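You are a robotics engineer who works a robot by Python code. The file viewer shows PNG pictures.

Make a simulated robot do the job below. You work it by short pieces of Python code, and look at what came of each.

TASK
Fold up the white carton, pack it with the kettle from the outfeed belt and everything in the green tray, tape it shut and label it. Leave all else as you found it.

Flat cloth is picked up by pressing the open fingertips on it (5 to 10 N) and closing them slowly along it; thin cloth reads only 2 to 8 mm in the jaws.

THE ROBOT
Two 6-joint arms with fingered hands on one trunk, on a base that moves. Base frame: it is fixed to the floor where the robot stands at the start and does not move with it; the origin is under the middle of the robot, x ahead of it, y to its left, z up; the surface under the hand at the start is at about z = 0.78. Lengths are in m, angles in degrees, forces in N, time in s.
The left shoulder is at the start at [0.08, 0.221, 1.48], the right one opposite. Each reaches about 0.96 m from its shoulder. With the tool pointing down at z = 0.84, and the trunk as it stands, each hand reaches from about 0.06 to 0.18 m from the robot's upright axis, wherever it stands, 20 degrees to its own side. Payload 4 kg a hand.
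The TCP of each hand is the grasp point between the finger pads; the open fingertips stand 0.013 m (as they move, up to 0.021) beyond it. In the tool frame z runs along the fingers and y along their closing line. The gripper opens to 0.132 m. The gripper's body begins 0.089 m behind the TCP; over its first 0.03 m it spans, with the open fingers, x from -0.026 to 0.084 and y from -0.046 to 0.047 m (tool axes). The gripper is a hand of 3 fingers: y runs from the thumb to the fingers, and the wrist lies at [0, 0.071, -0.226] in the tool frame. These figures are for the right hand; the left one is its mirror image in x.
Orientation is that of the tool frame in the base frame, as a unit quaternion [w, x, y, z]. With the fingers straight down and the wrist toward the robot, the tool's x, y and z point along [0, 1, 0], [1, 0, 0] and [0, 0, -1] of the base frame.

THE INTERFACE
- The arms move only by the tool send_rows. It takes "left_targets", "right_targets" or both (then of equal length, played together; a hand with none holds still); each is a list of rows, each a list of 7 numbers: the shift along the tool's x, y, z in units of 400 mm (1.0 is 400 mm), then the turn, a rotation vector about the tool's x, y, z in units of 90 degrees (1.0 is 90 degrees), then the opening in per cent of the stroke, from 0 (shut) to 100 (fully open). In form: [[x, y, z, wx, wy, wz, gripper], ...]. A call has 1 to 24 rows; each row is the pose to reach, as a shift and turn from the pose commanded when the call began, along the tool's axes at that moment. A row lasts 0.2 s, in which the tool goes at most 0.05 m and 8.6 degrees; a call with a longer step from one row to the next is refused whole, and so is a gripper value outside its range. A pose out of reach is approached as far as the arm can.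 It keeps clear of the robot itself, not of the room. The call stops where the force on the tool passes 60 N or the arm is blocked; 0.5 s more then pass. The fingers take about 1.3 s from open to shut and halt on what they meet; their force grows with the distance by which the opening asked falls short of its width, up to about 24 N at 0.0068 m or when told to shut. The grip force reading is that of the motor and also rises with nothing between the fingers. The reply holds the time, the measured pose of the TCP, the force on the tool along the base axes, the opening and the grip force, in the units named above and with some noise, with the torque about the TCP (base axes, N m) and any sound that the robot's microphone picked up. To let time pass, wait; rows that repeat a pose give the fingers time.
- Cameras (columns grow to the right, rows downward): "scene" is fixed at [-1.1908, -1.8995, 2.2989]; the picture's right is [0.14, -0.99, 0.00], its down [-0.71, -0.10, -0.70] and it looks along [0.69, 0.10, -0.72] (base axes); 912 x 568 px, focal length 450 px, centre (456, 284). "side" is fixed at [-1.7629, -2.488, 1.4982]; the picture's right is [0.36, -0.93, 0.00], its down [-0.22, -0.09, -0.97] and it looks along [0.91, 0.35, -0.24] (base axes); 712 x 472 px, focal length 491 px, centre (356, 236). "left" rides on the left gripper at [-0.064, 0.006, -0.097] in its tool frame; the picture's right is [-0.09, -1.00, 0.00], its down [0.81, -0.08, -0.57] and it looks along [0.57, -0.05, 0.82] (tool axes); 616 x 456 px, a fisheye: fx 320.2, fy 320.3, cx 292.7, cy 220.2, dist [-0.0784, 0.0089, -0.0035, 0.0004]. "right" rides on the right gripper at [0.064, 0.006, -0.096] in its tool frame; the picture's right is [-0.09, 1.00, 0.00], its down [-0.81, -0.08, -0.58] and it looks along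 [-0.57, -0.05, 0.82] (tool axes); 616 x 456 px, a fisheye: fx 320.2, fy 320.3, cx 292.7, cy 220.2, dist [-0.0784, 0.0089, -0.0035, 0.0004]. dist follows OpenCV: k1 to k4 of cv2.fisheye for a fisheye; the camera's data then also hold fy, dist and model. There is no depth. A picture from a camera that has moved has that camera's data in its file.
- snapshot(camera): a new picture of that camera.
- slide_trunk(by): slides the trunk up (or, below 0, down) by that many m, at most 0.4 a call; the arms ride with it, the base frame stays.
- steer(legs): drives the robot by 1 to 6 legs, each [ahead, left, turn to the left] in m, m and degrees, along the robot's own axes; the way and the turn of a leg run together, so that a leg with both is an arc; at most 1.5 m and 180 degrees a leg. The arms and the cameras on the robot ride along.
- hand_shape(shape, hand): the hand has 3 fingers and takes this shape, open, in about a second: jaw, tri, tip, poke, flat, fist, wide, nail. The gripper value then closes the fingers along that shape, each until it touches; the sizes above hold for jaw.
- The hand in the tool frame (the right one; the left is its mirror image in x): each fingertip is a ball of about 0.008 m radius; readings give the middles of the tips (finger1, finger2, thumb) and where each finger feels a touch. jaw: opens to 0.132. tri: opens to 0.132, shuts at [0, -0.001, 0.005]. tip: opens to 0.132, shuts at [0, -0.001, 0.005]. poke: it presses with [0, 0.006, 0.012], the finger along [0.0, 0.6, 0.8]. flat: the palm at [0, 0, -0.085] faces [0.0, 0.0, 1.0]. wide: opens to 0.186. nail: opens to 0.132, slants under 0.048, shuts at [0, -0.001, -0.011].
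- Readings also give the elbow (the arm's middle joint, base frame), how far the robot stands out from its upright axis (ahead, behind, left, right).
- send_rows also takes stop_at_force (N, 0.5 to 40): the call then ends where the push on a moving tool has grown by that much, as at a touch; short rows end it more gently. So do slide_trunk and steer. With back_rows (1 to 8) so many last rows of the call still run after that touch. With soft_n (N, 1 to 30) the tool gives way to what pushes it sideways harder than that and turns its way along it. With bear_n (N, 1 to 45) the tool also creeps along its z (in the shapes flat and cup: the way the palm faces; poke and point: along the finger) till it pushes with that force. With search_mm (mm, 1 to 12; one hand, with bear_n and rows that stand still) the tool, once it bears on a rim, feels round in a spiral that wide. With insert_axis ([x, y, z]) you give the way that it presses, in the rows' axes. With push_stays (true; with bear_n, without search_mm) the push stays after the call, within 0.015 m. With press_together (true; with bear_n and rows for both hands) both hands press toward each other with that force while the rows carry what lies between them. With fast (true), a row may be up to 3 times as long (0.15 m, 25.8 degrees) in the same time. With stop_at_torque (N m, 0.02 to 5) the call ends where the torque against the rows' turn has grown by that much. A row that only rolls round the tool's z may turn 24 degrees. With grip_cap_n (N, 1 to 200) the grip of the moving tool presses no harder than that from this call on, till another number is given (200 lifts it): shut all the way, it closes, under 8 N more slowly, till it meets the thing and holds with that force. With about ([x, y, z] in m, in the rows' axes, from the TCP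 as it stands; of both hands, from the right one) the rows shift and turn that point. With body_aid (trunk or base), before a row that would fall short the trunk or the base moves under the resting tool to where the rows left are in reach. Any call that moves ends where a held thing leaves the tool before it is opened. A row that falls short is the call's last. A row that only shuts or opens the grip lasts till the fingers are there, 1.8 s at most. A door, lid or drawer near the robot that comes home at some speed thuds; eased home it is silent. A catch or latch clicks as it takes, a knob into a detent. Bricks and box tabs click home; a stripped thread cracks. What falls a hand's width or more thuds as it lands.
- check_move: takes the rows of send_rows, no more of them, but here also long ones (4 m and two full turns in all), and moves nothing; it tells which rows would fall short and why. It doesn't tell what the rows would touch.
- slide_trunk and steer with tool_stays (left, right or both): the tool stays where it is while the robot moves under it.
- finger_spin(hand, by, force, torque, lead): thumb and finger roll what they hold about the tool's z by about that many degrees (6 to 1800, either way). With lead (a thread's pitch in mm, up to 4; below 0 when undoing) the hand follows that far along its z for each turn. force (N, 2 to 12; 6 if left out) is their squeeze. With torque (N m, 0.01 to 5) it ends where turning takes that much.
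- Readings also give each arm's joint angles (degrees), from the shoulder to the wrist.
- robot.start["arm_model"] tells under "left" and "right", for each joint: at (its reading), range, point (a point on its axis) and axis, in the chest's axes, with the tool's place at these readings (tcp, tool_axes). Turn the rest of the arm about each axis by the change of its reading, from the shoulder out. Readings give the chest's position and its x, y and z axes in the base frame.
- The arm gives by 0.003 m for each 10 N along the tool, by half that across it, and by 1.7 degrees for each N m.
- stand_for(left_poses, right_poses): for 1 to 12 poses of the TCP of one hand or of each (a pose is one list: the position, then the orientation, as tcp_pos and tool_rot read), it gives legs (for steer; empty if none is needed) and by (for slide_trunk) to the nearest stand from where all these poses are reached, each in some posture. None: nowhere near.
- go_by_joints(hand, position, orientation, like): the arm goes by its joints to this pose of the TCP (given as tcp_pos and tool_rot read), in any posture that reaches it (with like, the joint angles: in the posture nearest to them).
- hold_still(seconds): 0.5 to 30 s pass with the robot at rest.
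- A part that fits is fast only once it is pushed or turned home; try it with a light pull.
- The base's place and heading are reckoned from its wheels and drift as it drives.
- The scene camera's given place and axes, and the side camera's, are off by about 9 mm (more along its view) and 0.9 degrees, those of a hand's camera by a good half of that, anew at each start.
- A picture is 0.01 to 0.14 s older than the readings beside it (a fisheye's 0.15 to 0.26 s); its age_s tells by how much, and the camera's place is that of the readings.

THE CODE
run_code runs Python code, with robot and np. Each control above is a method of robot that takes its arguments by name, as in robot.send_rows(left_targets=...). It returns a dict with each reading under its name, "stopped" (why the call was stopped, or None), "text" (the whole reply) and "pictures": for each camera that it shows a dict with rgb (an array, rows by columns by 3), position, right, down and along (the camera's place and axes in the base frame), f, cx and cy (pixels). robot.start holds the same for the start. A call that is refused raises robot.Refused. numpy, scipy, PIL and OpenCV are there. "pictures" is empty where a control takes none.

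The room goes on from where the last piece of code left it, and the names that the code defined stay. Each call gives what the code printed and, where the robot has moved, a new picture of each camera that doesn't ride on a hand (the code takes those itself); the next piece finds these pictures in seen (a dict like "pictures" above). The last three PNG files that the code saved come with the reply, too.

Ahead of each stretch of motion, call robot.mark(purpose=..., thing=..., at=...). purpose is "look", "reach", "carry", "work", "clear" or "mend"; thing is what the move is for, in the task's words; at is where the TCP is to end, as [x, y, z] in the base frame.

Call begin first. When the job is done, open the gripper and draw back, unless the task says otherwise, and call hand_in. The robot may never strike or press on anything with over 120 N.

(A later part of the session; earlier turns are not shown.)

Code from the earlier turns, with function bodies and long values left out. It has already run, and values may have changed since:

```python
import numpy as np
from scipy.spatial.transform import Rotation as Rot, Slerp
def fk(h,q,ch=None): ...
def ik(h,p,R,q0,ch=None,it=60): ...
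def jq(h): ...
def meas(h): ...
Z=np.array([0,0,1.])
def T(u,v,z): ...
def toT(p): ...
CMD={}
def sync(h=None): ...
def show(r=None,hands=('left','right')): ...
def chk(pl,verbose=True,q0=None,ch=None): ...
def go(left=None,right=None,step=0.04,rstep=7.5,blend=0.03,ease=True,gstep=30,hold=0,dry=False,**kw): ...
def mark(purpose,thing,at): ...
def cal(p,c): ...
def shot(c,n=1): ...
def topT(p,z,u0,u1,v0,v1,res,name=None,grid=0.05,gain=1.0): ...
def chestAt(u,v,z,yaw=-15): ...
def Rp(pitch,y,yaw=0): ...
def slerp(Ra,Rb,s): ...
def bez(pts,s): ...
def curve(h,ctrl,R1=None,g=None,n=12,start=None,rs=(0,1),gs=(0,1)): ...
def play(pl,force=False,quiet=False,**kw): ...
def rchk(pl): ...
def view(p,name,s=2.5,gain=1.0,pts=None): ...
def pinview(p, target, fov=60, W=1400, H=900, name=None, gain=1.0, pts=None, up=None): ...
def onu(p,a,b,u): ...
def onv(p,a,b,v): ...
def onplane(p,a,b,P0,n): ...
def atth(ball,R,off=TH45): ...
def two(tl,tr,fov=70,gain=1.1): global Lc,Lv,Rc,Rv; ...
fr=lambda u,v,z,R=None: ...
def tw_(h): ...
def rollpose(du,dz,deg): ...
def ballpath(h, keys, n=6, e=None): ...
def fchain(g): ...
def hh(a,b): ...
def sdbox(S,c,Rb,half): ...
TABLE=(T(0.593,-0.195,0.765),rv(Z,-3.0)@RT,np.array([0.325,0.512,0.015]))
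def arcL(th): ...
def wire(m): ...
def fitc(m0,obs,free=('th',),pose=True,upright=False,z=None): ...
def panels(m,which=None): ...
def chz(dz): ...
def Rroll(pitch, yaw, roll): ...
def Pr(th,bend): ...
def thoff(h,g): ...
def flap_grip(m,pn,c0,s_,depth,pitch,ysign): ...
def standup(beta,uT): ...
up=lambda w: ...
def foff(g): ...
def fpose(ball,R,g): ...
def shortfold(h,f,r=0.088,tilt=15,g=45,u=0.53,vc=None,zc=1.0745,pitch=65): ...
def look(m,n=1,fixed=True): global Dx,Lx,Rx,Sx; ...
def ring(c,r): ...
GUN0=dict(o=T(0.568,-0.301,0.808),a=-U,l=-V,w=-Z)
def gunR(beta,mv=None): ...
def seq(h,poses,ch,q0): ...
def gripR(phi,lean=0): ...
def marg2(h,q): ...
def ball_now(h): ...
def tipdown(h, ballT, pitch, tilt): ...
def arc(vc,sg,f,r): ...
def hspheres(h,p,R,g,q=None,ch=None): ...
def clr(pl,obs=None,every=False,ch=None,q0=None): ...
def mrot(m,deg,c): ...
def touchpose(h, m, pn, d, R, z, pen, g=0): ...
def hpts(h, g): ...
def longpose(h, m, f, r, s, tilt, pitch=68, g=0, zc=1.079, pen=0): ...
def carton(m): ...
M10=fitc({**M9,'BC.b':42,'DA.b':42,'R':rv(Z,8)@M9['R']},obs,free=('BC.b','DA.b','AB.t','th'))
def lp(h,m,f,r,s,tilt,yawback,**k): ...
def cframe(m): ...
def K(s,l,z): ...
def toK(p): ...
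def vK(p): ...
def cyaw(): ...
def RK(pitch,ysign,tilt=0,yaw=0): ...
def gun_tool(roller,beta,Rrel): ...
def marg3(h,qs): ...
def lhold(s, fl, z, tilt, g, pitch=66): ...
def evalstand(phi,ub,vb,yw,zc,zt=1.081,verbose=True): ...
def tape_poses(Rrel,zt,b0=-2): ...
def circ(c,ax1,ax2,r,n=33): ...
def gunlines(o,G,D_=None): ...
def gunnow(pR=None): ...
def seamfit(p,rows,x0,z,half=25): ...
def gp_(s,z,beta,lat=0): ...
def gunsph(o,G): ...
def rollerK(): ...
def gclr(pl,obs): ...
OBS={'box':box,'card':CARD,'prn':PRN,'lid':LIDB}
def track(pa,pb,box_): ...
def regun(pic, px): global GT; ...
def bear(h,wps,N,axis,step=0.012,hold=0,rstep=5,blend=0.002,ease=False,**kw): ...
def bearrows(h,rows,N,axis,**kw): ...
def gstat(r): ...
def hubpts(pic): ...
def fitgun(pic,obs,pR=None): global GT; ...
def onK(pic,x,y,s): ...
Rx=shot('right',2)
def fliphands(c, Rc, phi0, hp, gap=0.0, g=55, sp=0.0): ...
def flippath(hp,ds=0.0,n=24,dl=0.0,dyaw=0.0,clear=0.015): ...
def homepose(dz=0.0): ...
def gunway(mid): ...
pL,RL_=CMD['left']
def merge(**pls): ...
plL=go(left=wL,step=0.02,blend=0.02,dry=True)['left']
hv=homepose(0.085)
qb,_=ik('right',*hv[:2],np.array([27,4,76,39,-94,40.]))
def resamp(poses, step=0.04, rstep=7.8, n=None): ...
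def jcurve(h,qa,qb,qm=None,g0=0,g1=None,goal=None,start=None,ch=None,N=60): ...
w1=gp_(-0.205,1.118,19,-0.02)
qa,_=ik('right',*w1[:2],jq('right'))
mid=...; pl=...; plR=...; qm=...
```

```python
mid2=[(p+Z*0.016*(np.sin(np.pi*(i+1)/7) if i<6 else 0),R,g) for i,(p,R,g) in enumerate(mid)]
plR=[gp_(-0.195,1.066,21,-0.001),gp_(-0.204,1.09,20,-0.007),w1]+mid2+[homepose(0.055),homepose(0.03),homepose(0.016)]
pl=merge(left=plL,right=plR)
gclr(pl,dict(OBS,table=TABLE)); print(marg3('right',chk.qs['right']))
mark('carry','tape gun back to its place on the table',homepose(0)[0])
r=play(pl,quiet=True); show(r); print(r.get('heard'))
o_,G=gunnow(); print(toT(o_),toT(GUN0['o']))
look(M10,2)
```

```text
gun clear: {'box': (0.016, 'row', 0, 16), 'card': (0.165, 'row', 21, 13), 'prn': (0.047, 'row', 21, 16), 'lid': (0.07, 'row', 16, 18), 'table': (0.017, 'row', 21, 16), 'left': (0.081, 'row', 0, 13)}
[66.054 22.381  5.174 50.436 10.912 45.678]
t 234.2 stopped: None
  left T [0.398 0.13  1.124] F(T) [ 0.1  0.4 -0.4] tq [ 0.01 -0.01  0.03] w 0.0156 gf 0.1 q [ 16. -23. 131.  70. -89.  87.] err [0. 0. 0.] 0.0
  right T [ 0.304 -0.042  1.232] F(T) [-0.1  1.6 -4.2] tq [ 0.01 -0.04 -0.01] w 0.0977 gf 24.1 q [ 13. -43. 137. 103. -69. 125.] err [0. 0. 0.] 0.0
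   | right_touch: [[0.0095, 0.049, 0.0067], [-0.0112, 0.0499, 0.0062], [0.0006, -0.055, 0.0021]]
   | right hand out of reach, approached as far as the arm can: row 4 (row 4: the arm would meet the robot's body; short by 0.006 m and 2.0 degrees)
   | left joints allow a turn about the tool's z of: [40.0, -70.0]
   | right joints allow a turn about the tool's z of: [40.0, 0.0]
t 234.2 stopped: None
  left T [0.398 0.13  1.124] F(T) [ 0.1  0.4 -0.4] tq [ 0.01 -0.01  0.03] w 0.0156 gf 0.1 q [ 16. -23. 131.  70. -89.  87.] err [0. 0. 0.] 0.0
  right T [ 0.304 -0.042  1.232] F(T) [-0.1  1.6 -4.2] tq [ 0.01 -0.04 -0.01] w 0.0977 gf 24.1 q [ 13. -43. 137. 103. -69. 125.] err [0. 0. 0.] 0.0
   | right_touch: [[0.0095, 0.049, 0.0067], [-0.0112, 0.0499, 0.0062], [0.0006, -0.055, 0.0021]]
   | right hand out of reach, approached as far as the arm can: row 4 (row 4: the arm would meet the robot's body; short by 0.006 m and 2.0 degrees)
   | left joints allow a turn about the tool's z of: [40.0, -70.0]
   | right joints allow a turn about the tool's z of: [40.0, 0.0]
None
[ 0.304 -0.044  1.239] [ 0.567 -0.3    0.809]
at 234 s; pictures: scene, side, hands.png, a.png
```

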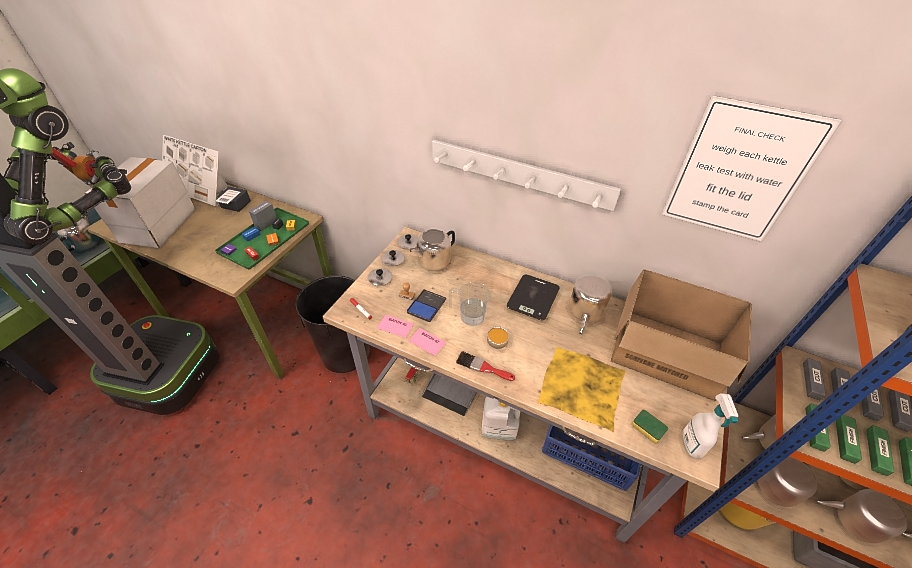

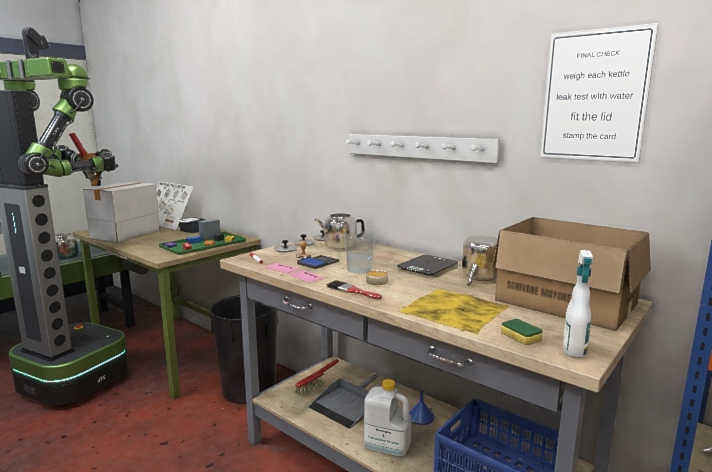

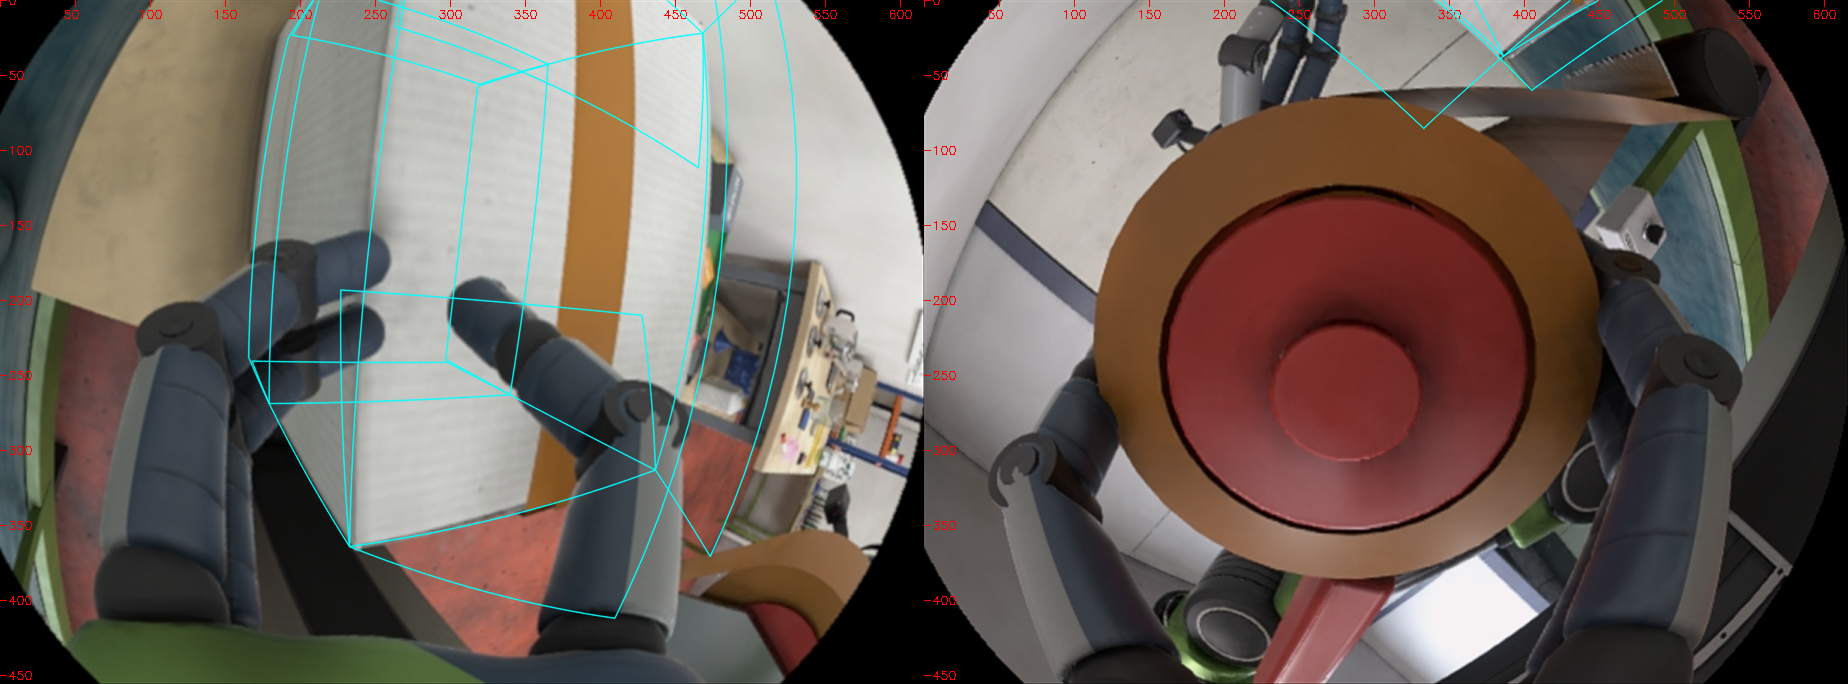

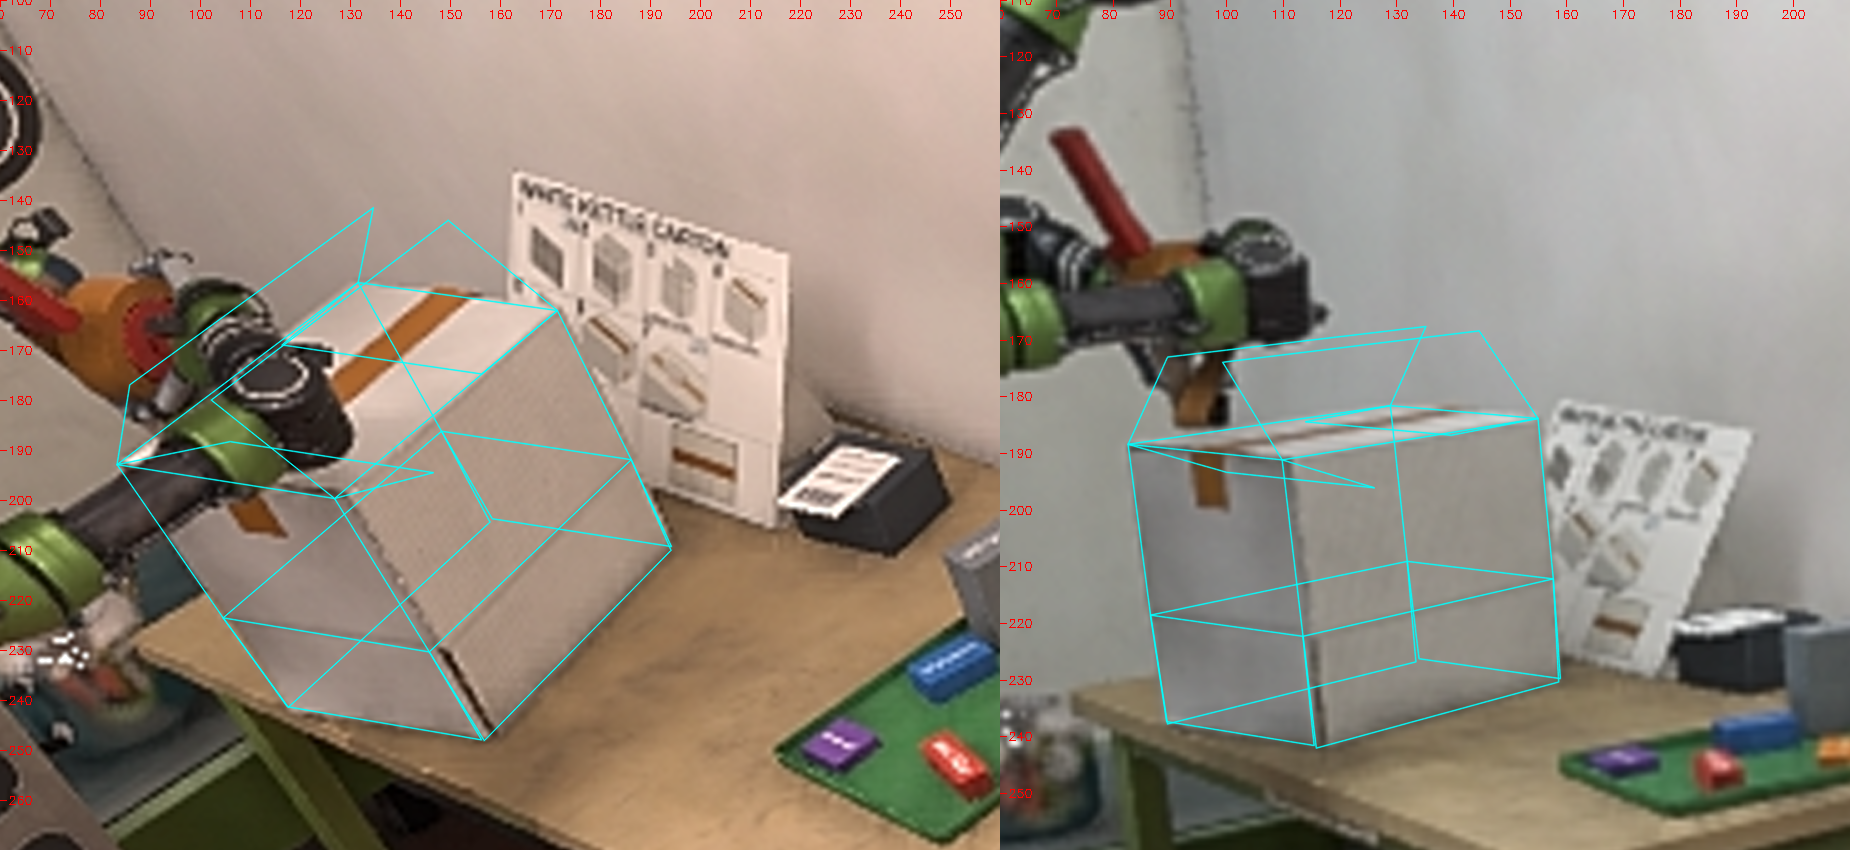

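```python
sync('right'); sync('left'); print(rollerK())
qa=jq('right'); qa,_=ik('right',*CMD['right'],qa)
wL=[(K(-0.07,0.20,1.17),RL_,55)]
plL=go(left=wL,step=0.02,blend=0.02,dry=True)['left']
for qm in ([38,-24,126,74,-98,98],[40,-26,128,76,-100,100]):
    mid=resamp(jcurve('right',qa,qb,qm,0,goal=hv,start=(*CMD['right'],0)))
    plR=mid+[homepose(0.055),homepose(0.03),homepose(0.016)]
    pl=merge(left=plL,right=plR); print(qm,len(plR))
    clr(pl,OBS); gclr(pl,dict(OBS,table=TABLE)); print(marg3('right',chk.qs['right']))
    print([round(float(sdbox(gunsph(*gunnow(x[:2])),*OBS['box'])[0]),3) for x in plR[:14]])
    print(rchk(pl))
```

```text
(array([-0.192, -0.038,  1.121]), 23.0)
 chk left 7 rows err 0.0001  margin 5 jump 4 end [  36.  -19.  135.   79. -110.   90.]
[38, -24, 126, 74, -98, 98] 19
 clear: {'l-box': (0.026, 'row', 0, 'sph', 13), 'r-table': (0.027, 'row', 18, 'sph', 26)}
 gun clear: {'box': (0.0, 'row', 2, 16), 'card': (0.165, 'row', 18, 13), 'prn': (0.047, 'row', 18, 16), 'lid': (0.063, 'row', 13, 17), 'table': (0.017, 'row', 18, 16), 'left': (0.132, 'row', 0, 13)}
[68.21  25.453  9.567 64.535 13.897 48.361]
[0.02, 0.008, 0.0, 0.04, 0.045, 0.05, 0.053, 0.049, 0.048, 0.057, 0.078, 0.102, 0.127, 0.149]
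 RCHK: right hand would fall short: row 1, 2, 3, 4, 5, 6, 7, 8, 9, 10, 11, 12, 13, 14, 15, 16, 17, 18, 19 (row 1: the arm would meet the robot's body; short by 0.021 m and 7.0 degrees; another posture of the arm reaches the last pose; with body_aid the robot looks for a place from which the rows are in reach)
left fingertips at the last pose, as now bent (base frame): [[0.411, 0.119, 1.165], [0.389, 0.116, 1.156], [0.399, 0.089, 1.177]]
right fingertips at the last pose, as now bent (base frame): [[0.497, -0.493, 0.825], [0.475, -0.5, 0.818], [0.462, -0.384, 0.819]]
right hand would fall short: row 1, 2, 3, 4, 5, 6, 7, 8, 9, 10, 11, 12, 13, 14, 15, 16, 17, 18, 19 (row 1: the arm would meet the robot's body; short by 0.021 m and 7.0 degrees; another posture of the arm reaches the last pose; with body_aid the robot looks for a place from which the rows are in reach)
left fingertips at the last pose, as now bent (base frame): [[0.411, 0.119, 1.165], [0.389, 0.116, 1.156], [0.399, 0.089, 1.177]]
right fingertips at the last pose, as now bent (base frame): [[0.497, -0.493, 0.825], [0.475, -0.5, 0.818], [0.462, -0.384, 0.819]]
[40, -26, 128, 76, -100, 100] 19
 clear: {'l-box': (0.026, 'row', 0, 'sph', 13), 'r-table': (0.027, 'row', 18, 'sph', 26)}
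 gun clear: {'box': (0.005, 'row', 2, 16), 'card': (0.165, 'row', 18, 13), 'prn': (0.047, 'row', 18, 16), 'lid': (0.064, 'row', 13, 17), 'table': (0.017, 'row', 18, 16), 'left': (0.136, 'row', 0, 13)}
[66.336 25.103  8.582 64.357 12.234 48.028]
[0.024, 0.013, 0.005, 0.043, 0.049, 0.052, 0.055, 0.056, 0.056, 0.066, 0.083, 0.105, 0.127, 0.149]
 RCHK: right hand would fall short: row 1, 2, 3, 4, 5, 6, 7, 8, 9, 10, 11, 12, 13, 14, 15, 16, 17, 18, 19 (row 1: the arm would meet the robot's body; short by 0.022 m and 7.0 degrees; another posture of the arm reaches the last pose; with body_aid the robot looks for a place from which the rows are in reach)
left fingertips at the last pose, as now bent (base frame): [[0.411, 0.119, 1.165], [0.389, 0.116, 1.156], [0.399, 0.089, 1.177]]
right fingertips at the last pose, as now bent (base frame): [[0.497, -0.493, 0.825], [0.475, -0.5, 0.818], [0.462, -0.384, 0.819]]
right hand would fall short: row 1, 2, 3, 4, 5, 6, 7, 8, 9, 10, 11, 12, 13, 14, 15, 16, 17, 18, 19 (row 1: the arm would meet the robot's body; short by 0.022 m and 7.0 degrees; another posture of the arm reaches the last pose; with body_aid the robot looks for a place from which the rows are in reach)
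left fingertips at the last pose, as now bent (base frame): [[0.411, 0.119, 1.165], [0.389, 0.116, 1.156], [0.399, 0.089, 1.177]]
right fingertips at the last pose, as now bent (base frame): [[0.497, -0.493, 0.825], [0.475, -0.5, 0.818], [0.462, -0.384, 0.819]]
at 234 s; pictures: scene, side
```

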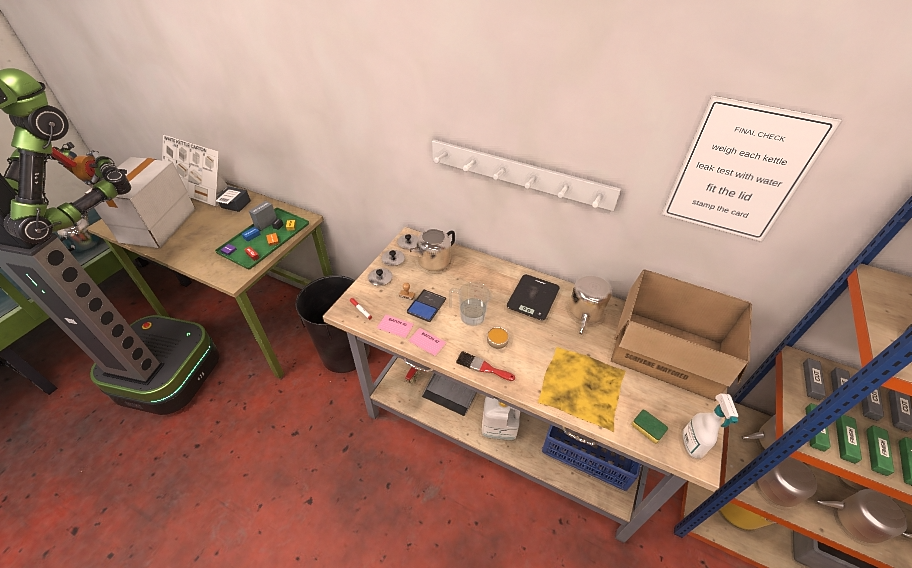

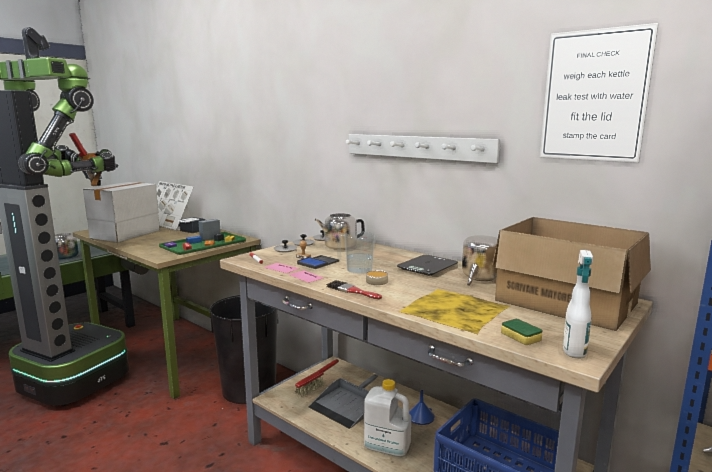

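```python
def rok(pl):
    import io,contextlib
    f=io.StringIO()
    with contextlib.redirect_stdout(f): t=rchk(pl)
    s=f.getvalue(); l=[x for x in s.split('\n') if 'RCHK' in x]
    return l[0][:260] if l else 'ok?'
for qm in ([32,-16,128,76,-96,98],[34,-18,131,78,-100,100],[30,-14,128,80,-92,100]):
    mid=resamp(jcurve('right',qa,qb,qm,0,goal=hv,start=(*CMD['right'],0)))
    plR=mid+[homepose(0.055),homepose(0.03),homepose(0.016)]
    pl=merge(left=plL,right=plR); print(qm,len(plR))
    clr(pl,OBS); gclr(pl,dict(OBS,table=TABLE)); print(marg3('right',chk.qs['right']))
    print([round(float(sdbox(gunsph(*gunnow(x[:2])),*OBS['box'])[0]),3) for x in plR[:14]]); print(np.round(chk.qs['right'][:5]))
    print(rok(pl))
```

```text
[32, -16, 128, 76, -96, 98] 19
 clear: {'l-box': (0.026, 'row', 0, 'sph', 13), 'r-table': (0.027, 'row', 18, 'sph', 26)}
 gun clear: {'box': (0.027, 'row', 2, 16), 'card': (0.165, 'row', 18, 13), 'prn': (0.047, 'row', 18, 16), 'lid': (0.073, 'row', 13, 16), 'table': (0.017, 'row', 18, 16), 'left': (0.129, 'row', 0, 13)}
[73.849 26.849  8.614 63.521 15.453 48.019]
[0.03, 0.03, 0.027, 0.035, 0.066, 0.084, 0.088, 0.085, 0.066, 0.053, 0.068, 0.096, 0.124, 0.149]
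[[ 16. -39. 137. 100. -73. 124.]
 [ 19. -36. 138.  98. -77. 122.]
 [ 22. -32. 138.  95. -81. 119.]
 [ 25. -29. 138.  91. -85. 116.]
 [ 27. -26. 136.  88. -89. 112.]]
 RCHK: right hand would fall short: row 1, 2, 3, 4, 5, 6, 7, 8, 9, 10, 11, 12, 13, 14, 15, 16, 17, 18, 19 (row 1: the arm would meet the robot's body; short by 0.021 m and 7.0 degrees; another posture of the arm reaches the last pose; with body_aid the robot l
[34, -18, 131, 78, -100, 100] 20
 clear: {'l-box': (0.026, 'row', 0, 'sph', 13), 'r-table': (0.027, 'row', 19, 'sph', 26)}
 gun clear: {'box': (0.034, 'row', 0, 16), 'card': (0.165, 'row', 19, 13), 'prn': (0.047, 'row', 19, 16), 'lid': (0.072, 'row', 14, 16), 'table': (0.017, 'row', 19, 16), 'left': (0.131, 'row', 0, 13)}
[72.014 26.338  6.894 63.028 12.289 47.555]
[0.034, 0.037, 0.036, 0.037, 0.058, 0.089, 0.091, 0.094, 0.083, 0.068, 0.062, 0.078, 0.103, 0.127]
[[ 16. -40. 138. 101. -74. 124.]
 [ 20. -37. 139.  99. -79. 123.]
 [ 23. -34. 140.  96. -83. 121.]
 [ 26. -31. 140.  93. -88. 118.]
 [ 29. -28. 139.  90. -92. 115.]]
 RCHK: right hand would fall short: row 1, 2, 3, 4, 5, 6, 7, 8, 9, 10, 11, 12, 13, 14, 15, 16, 17, 18, 19, 20 (row 1: the arm would meet the robot's body; short by 0.018 m and 7.0 degrees; another posture of the arm reaches the last pose; with body_aid the rob
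[30, -14, 128, 80, -92, 100] 20
 clear: {'l-box': (0.026, 'row', 0, 'sph', 13), 'r-table': (0.027, 'row', 19, 'sph', 26)}
 gun clear: {'box': (0.035, 'row', 0, 16), 'card': (0.165, 'row', 19, 13), 'prn': (0.047, 'row', 19, 16), 'lid': (0.076, 'row', 15, 16), 'table': (0.017, 'row', 19, 16), 'left': (0.129, 'row', 0, 13)}
[75.61  27.42   8.632 62.732 18.028 47.645]
[0.035, 0.04, 0.042, 0.046, 0.066, 0.098, 0.102, 0.104, 0.086, 0.063, 0.057, 0.076, 0.102, 0.127]
[[ 15. -39. 138. 101. -72. 124.]
 [ 18. -35. 138.  99. -76. 123.]
 [ 21. -31. 138.  97. -79. 120.]
 [ 24. -27. 138.  94. -82. 117.]
 [ 26. -24. 136.  91. -85. 114.]]
 RCHK: right hand would fall short: row 1, 2, 3, 4, 5, 6, 7, 8, 9, 10, 11, 12, 13, 14, 15, 16, 17, 18, 19, 20 (row 1: the arm would meet the robot's body; short by 0.024 m and 7.0 degrees; another posture of the arm reaches the last pose; with body_aid the rob
at 234 s; pictures: scene, side
```

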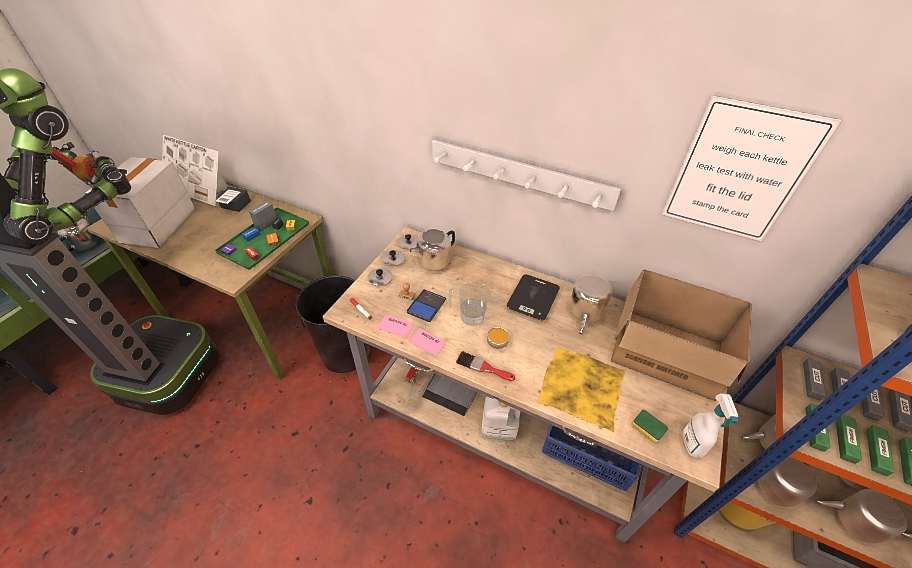

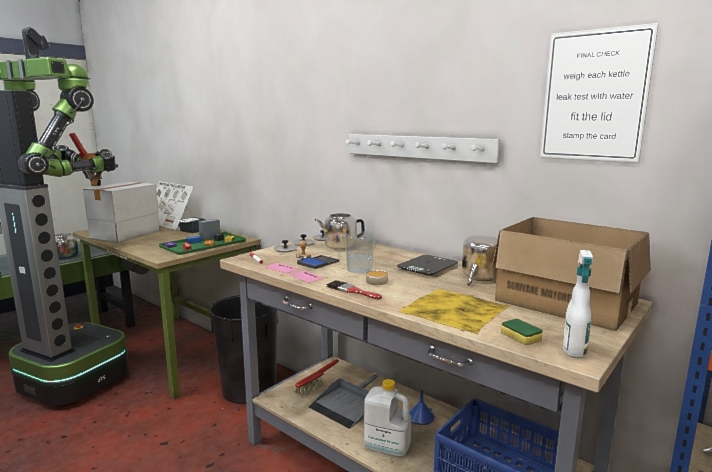

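```python
def qpose(h,q,g=0):
    p,R=fk(h,np.array(q,float))[:2]; p0,R0=fk(h,jq(h))[:2]; pm,Rm_=meas(h)
    return (p+pm-p0,Rm_@R0.T@R if False else R,g)
q0_=jq('right'); print(q0_)
for d in ([0,3,0],[0,3,-3],[0,0,-3],[3,0,-3],[3,3,-3],[3,6,-3],[-3,0,0],[-3,0,3],[0,6,1],[2,8,-2],[6,10,-4]):
    q=q0_.copy(); q[:3]+=d
    print(d,rok({'right':[qpose('right',q)]})[:130])
```

```text
[ 13.1 -43.4 136.6 103.3 -69.3 125. ]
[0, 3, 0]  RCHK: every row is in reach
[0, 3, -3]  RCHK: every row is in reach
[0, 0, -3]  RCHK: every row is in reach
[3, 0, -3]  RCHK: right hand would fall short: row 1 (row 1: the arm would meet the robot's body; short by 0.02 m and 4.0 degrees; the last p
[3, 3, -3]  RCHK: right hand would fall short: row 1 (row 1: the arm would meet the robot's body; short by 0.027 m and 3.0 degrees; the last 
[3, 6, -3]  RCHK: right hand would fall short: row 1 (row 1: the arm would meet the robot's body; short by 0.043 m and 4.0 degrees; the last 
[-3, 0, 0]  RCHK: every row is in reach
[-3, 0, 3]  RCHK: every row is in reach
[0, 6, 1]  RCHK: every row is in reach
[2, 8, -2]  RCHK: right hand would fall short: row 1 (row 1: the arm would meet the robot's body; short by 0.047 m and 5.0 degrees; the last 
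[6, 10, -4]  RCHK: right hand would fall short: row 1 (row 1: the arm would meet the robot's body; short by 0.08 m and 8.0 degrees; the last p
at 234 s; pictures: scene, side
```

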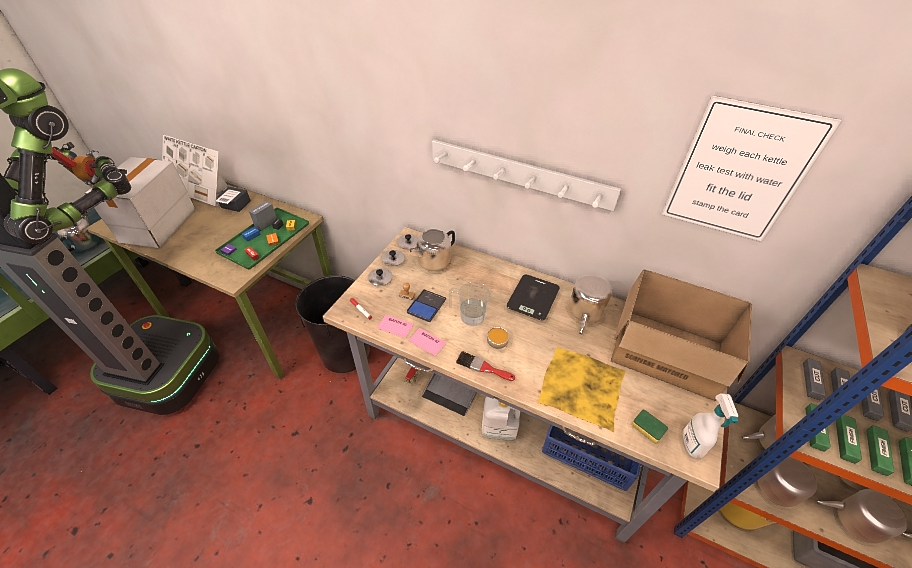

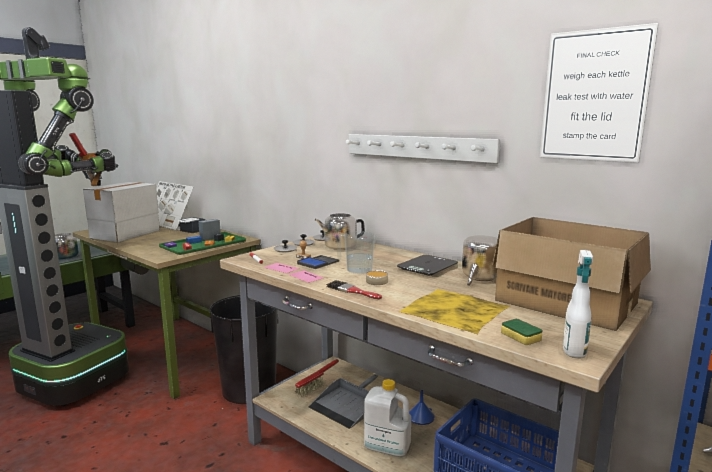

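```python
def jbez(h,ctrl,g0=0,g1=None,goal=None,start=None,ch=None,N=60):
    g1=g0 if g1 is None else g1; out=[]; ctrl=[np.array(c,float) for c in ctrl]
    for t in np.linspace(0,1,N+1):
        p,R=fk(h,bez(ctrl,t),ch)[:2]; out.append([p,R,g0+(g1-g0)*t])
    s=start or out[0]; e=goal or out[-1]
    dp0,dR0=s[0]-out[0][0],Rot.from_matrix(s[1]@out[0][1].T).as_rotvec(); dp1,dR1=e[0]-out[-1][0],Rot.from_matrix(e[1]@out[-1][1].T).as_rotvec()
    for o,t in zip(out,np.linspace(0,1,N+1)):
        o[0]=o[0]+dp0*(1-t)+dp1*t; o[1]=Rot.from_rotvec(dR0*(1-t)+dR1*t).as_matrix()@o[1]
    return [tuple(o) for o in out]
for c1,c2 in (([9,-16,128,94,-70,122],[42,-14,128,66,-105,92]),([10,-14,126,90,-74,118],[44,-12,126,64,-108,88]),([8,-10,122,90,-70,120],[44,-14,128,64,-108,88])):
    mid=resamp(jbez('right',[qa,c1,c2,qb],0,goal=hv,start=(*CMD['right'],0)))
    plR=mid+[homepose(0.055),homepose(0.03),homepose(0.016)]
    pl=merge(left=plL,right=plR); print(len(plR))
    clr(pl,OBS); gclr(pl,dict(OBS,table=TABLE)); print(marg3('right',chk.qs['right']))
    print([round(float(sdbox(gunsph(*gunnow(x[:2])),*OBS['box'])[0]),3) for x in plR[:14]]); print(np.round(chk.qs['right'][:9])[:,:3].tolist())
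    print(rok(pl))
    if 'every row' in rok(pl): break
```

```text
19
 clear: {'l-box': (0.026, 'row', 0, 'sph', 13), 'r-table': (0.027, 'row', 18, 'sph', 26)}
 gun clear: {'box': (0.001, 'row', 2, 16), 'card': (0.165, 'row', 18, 13), 'prn': (0.047, 'row', 18, 16), 'lid': (0.068, 'row', 13, 16), 'table': (0.017, 'row', 18, 16), 'left': (0.114, 'row', 0, 13)}
[76.023 30.1   12.842 63.856 17.429 48.064]
[0.018, 0.01, 0.001, 0.007, 0.045, 0.047, 0.051, 0.048, 0.031, 0.025, 0.054, 0.087, 0.119, 0.147]
[[12.0, -36.0, 134.0], [13.0, -31.0, 132.0], [15.0, -27.0, 131.0], [17.0, -24.0, 129.0], [19.0, -21.0, 127.0], [22.0, -18.0, 125.0], [24.0, -16.0, 123.0], [26.0, -14.0, 120.0], [28.0, -12.0, 116.0]]
 RCHK: every row is in reach
at 234 s; pictures: scene, side
```

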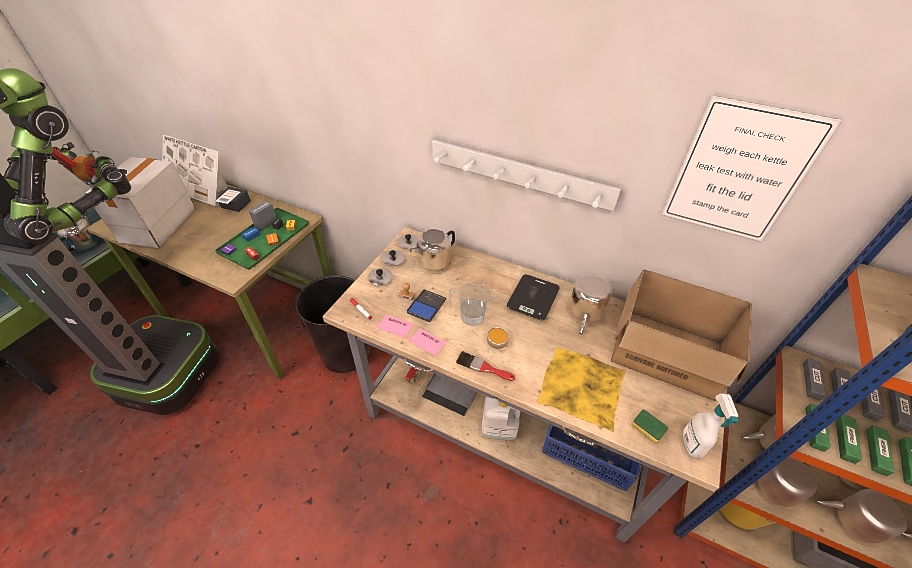

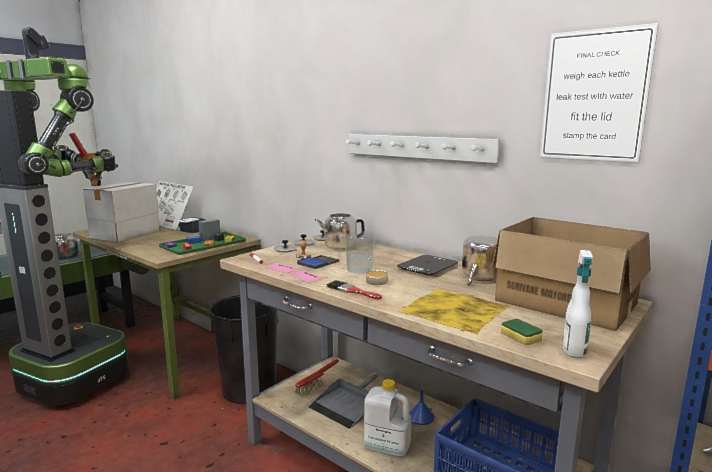

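```python
mid=resamp(jbez('right',[qa,[9,-18,137,94,-70,122],[45,-15,130,66,-106,92],qb],0,goal=hv,start=(*CMD['right'],0)))
plR=mid+[homepose(0.055),homepose(0.03),homepose(0.016)]
pl=merge(left=plL,right=plR); print(len(plR))
b1=clr(pl,OBS); b2=gclr(pl,dict(OBS,table=TABLE)); print(marg3('right',chk.qs['right']))
print([round(float(sdbox(gunsph(*gunnow(x[:2])),*OBS['box'])[0]),3) for x in plR[:14]])
ok=rok(pl); print(ok)
if 'every row' in ok and b2['box'][0]>0.02:
    mark('carry','tape gun back to its place on the table',homepose(0)[0])
    r=play(pl,quiet=True); show(r); print(r.get('heard'))
    o_,G=gunnow(); print(toT(o_),toT(GUN0['o']))
    look(None,2)
```

```text
19
 clear: {'l-box': (0.026, 'row', 0, 'sph', 13), 'r-table': (0.027, 'row', 18, 'sph', 26)}
 gun clear: {'box': (0.022, 'row', 3, 16), 'card': (0.165, 'row', 18, 13), 'prn': (0.047, 'row', 18, 16), 'lid': (0.063, 'row', 13, 16), 'table': (0.017, 'row', 18, 16), 'left': (0.119, 'row', 0, 13)}
[74.86  29.15  10.788 63.573 17.183 47.882]
[0.03, 0.029, 0.025, 0.022, 0.048, 0.067, 0.068, 0.063, 0.043, 0.03, 0.055, 0.087, 0.119, 0.148]
 RCHK: every row is in reach
t 239.1 stopped: None
  left T [0.358 0.203 1.172] F(T) [-0.5  0.6  0.8] tq [-0.02  0.    0.02] w 0.0724 gf 0.1 q [  37.  -19.  136.   79. -111.   90.] err [ 2.5 -1.3  1.9] 0.4
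  right T [ 0.571 -0.305  0.825] F(T) [ 0.1 -0.5 -3.2] tq [ 0.06 -0.09 -0.03] w 0.0978 gf 24.0 q [ 28.   9.  60.  37. -86.  30.] err [-2.7 -2.2  1.7] 0.4
   | right_touch: [[0.0091, 0.0483, 0.006], [-0.0111, 0.0497, 0.0058], [0.0003, -0.0545, 0.0033]]
   | left joints allow a turn about the tool's z of: [0.0, -20.0]
   | right joints allow a turn about the tool's z of: [120.0, -220.0]
None
[ 0.564 -0.303  0.827] [ 0.567 -0.3    0.809]
at 239 s; pictures: scene, side, hands.png, a.png
```

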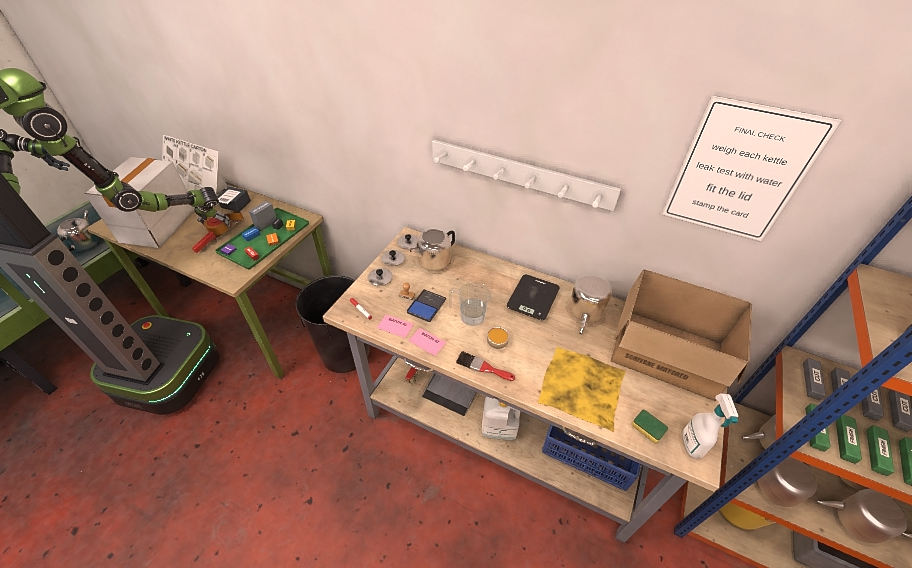

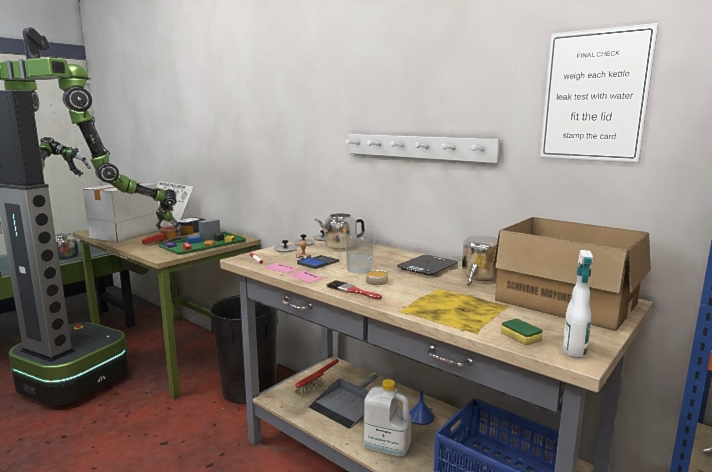

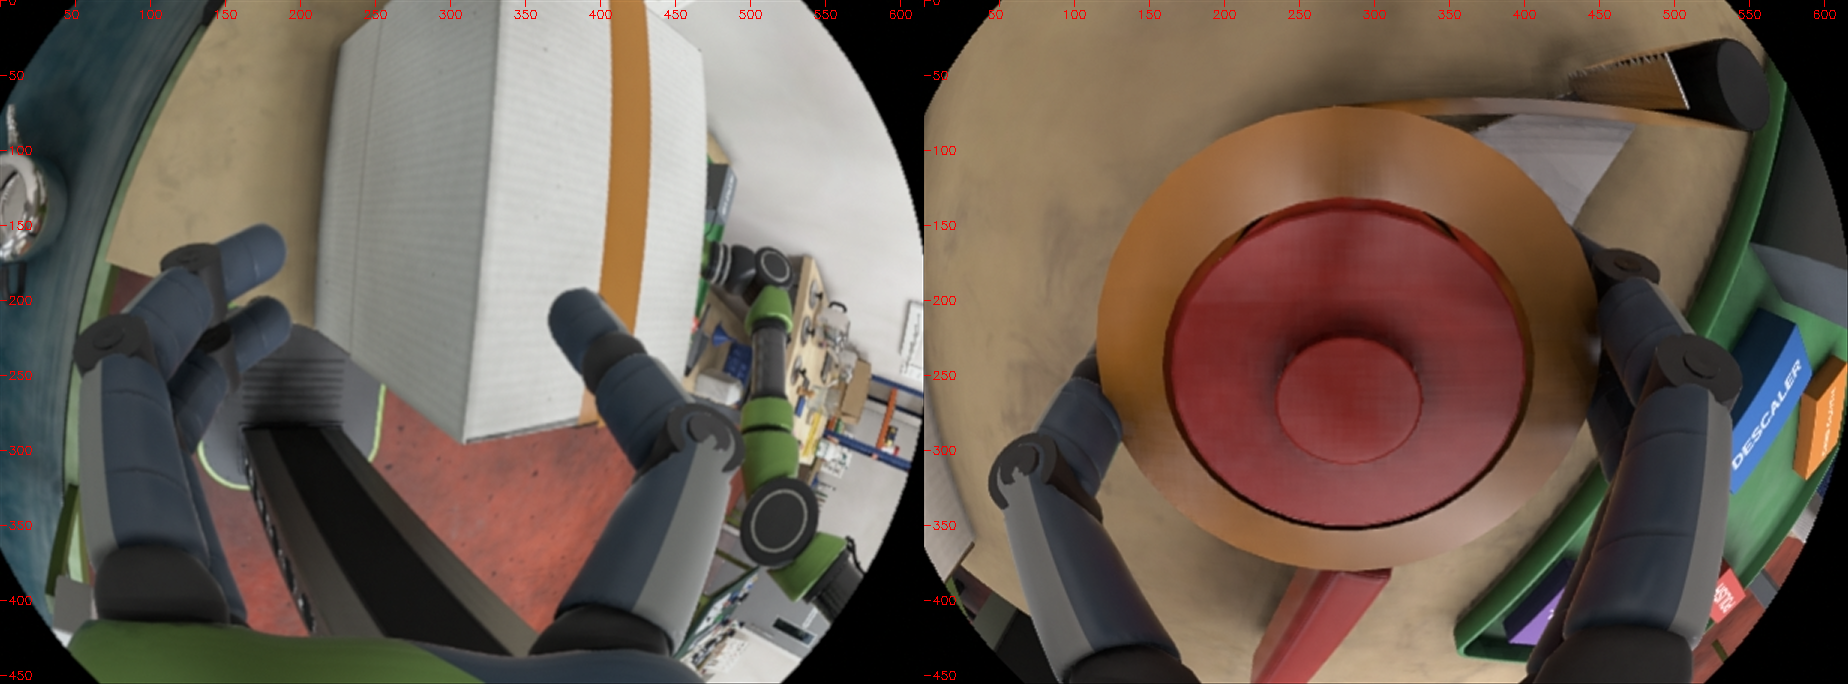

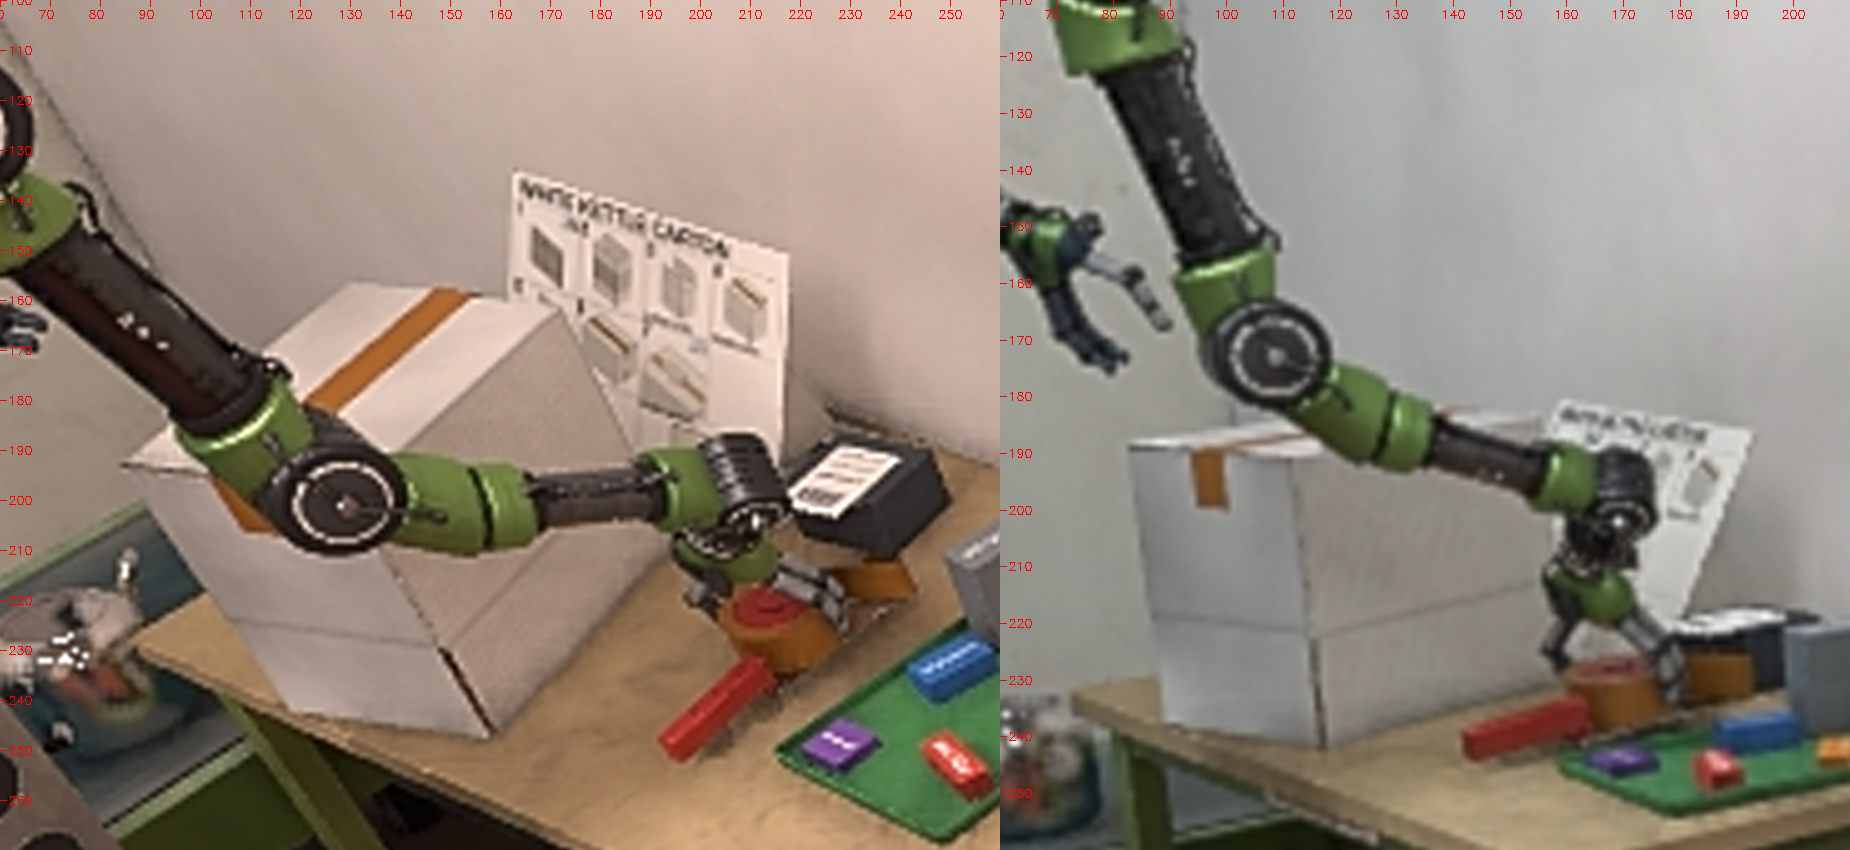

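```python
p,R=CMD['right']; d=np.array([0.002,0.002,0])
rows=[(p+T(d[0],d[1],0)-T(0,0,0)-Z*z,R,0) for z in (0.005,0.009,0.013,0.017,0.021)]
r=play({'right':rows},quiet=True,stop_at_force=4); show(r,('right',))
o_,G=gunnow(); print(toT(o_),toT(GUN0['o']))
sync('right'); p,R=CMD['right']
if r['right_force'][2]>-1.5:
    mark('clear','tape gun',p+Z*0.08)
    pl={'right':[(p,R,92)]+[(p+Z*z*0.55-R[:,2]*z*0.5,R,92) for z in (0.015,0.04,0.07,0.09)]}
    r=play(pl,quiet=True); show(r,('right',))
    look(None,3)
    RgunC=Rx
```

```text
t 240.7 stopped: stopped in row 5 (right hand): the force on the tool changed by as much as was asked; the commanded pose now lies on the row's line, as far along as the tool got
  right T [ 0.573 -0.303  0.81 ] F(T) [-1.5 -0.5 -1.9] tq [-0.06  0.09  0.03] w 0.0978 gf 23.9 q [ 27.  11.  54.  37. -84.  29.] err [0. 0. 0.] 0.0
   | right_touch: [[0.01, 0.0486, 0.0055], [-0.0107, 0.05, 0.0061], [0.0005, -0.0553, 0.0034]]
   | right joints allow a turn about the tool's z of: [120.0, -220.0]
   | stopped in row 5 (right hand): the force on the tool changed by as much as was asked; the commanded pose now lies on the row's line, as far along as the tool got
t 240.7 stopped: stopped in row 5 (right hand): the force on the tool changed by as much as was asked; the commanded pose now lies on the row's line, as far along as the tool got
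  right T [ 0.573 -0.303  0.81 ] F(T) [-1.5 -0.5 -1.9] tq [-0.06  0.09  0.03] w 0.0978 gf 23.9 q [ 27.  11.  54.  37. -84.  29.] err [0. 0. 0.] 0.0
   | right_touch: [[0.01, 0.0486, 0.0055], [-0.0107, 0.05, 0.0061], [0.0005, -0.0553, 0.0034]]
   | right joints allow a turn about the tool's z of: [120.0, -220.0]
   | stopped in row 5 (right hand): the force on the tool changed by as much as was asked; the commanded pose now lies on the row's line, as far along as the tool got
[ 0.566 -0.301  0.812] [ 0.567 -0.3    0.809]
at 241 s; pictures: scene, side
```

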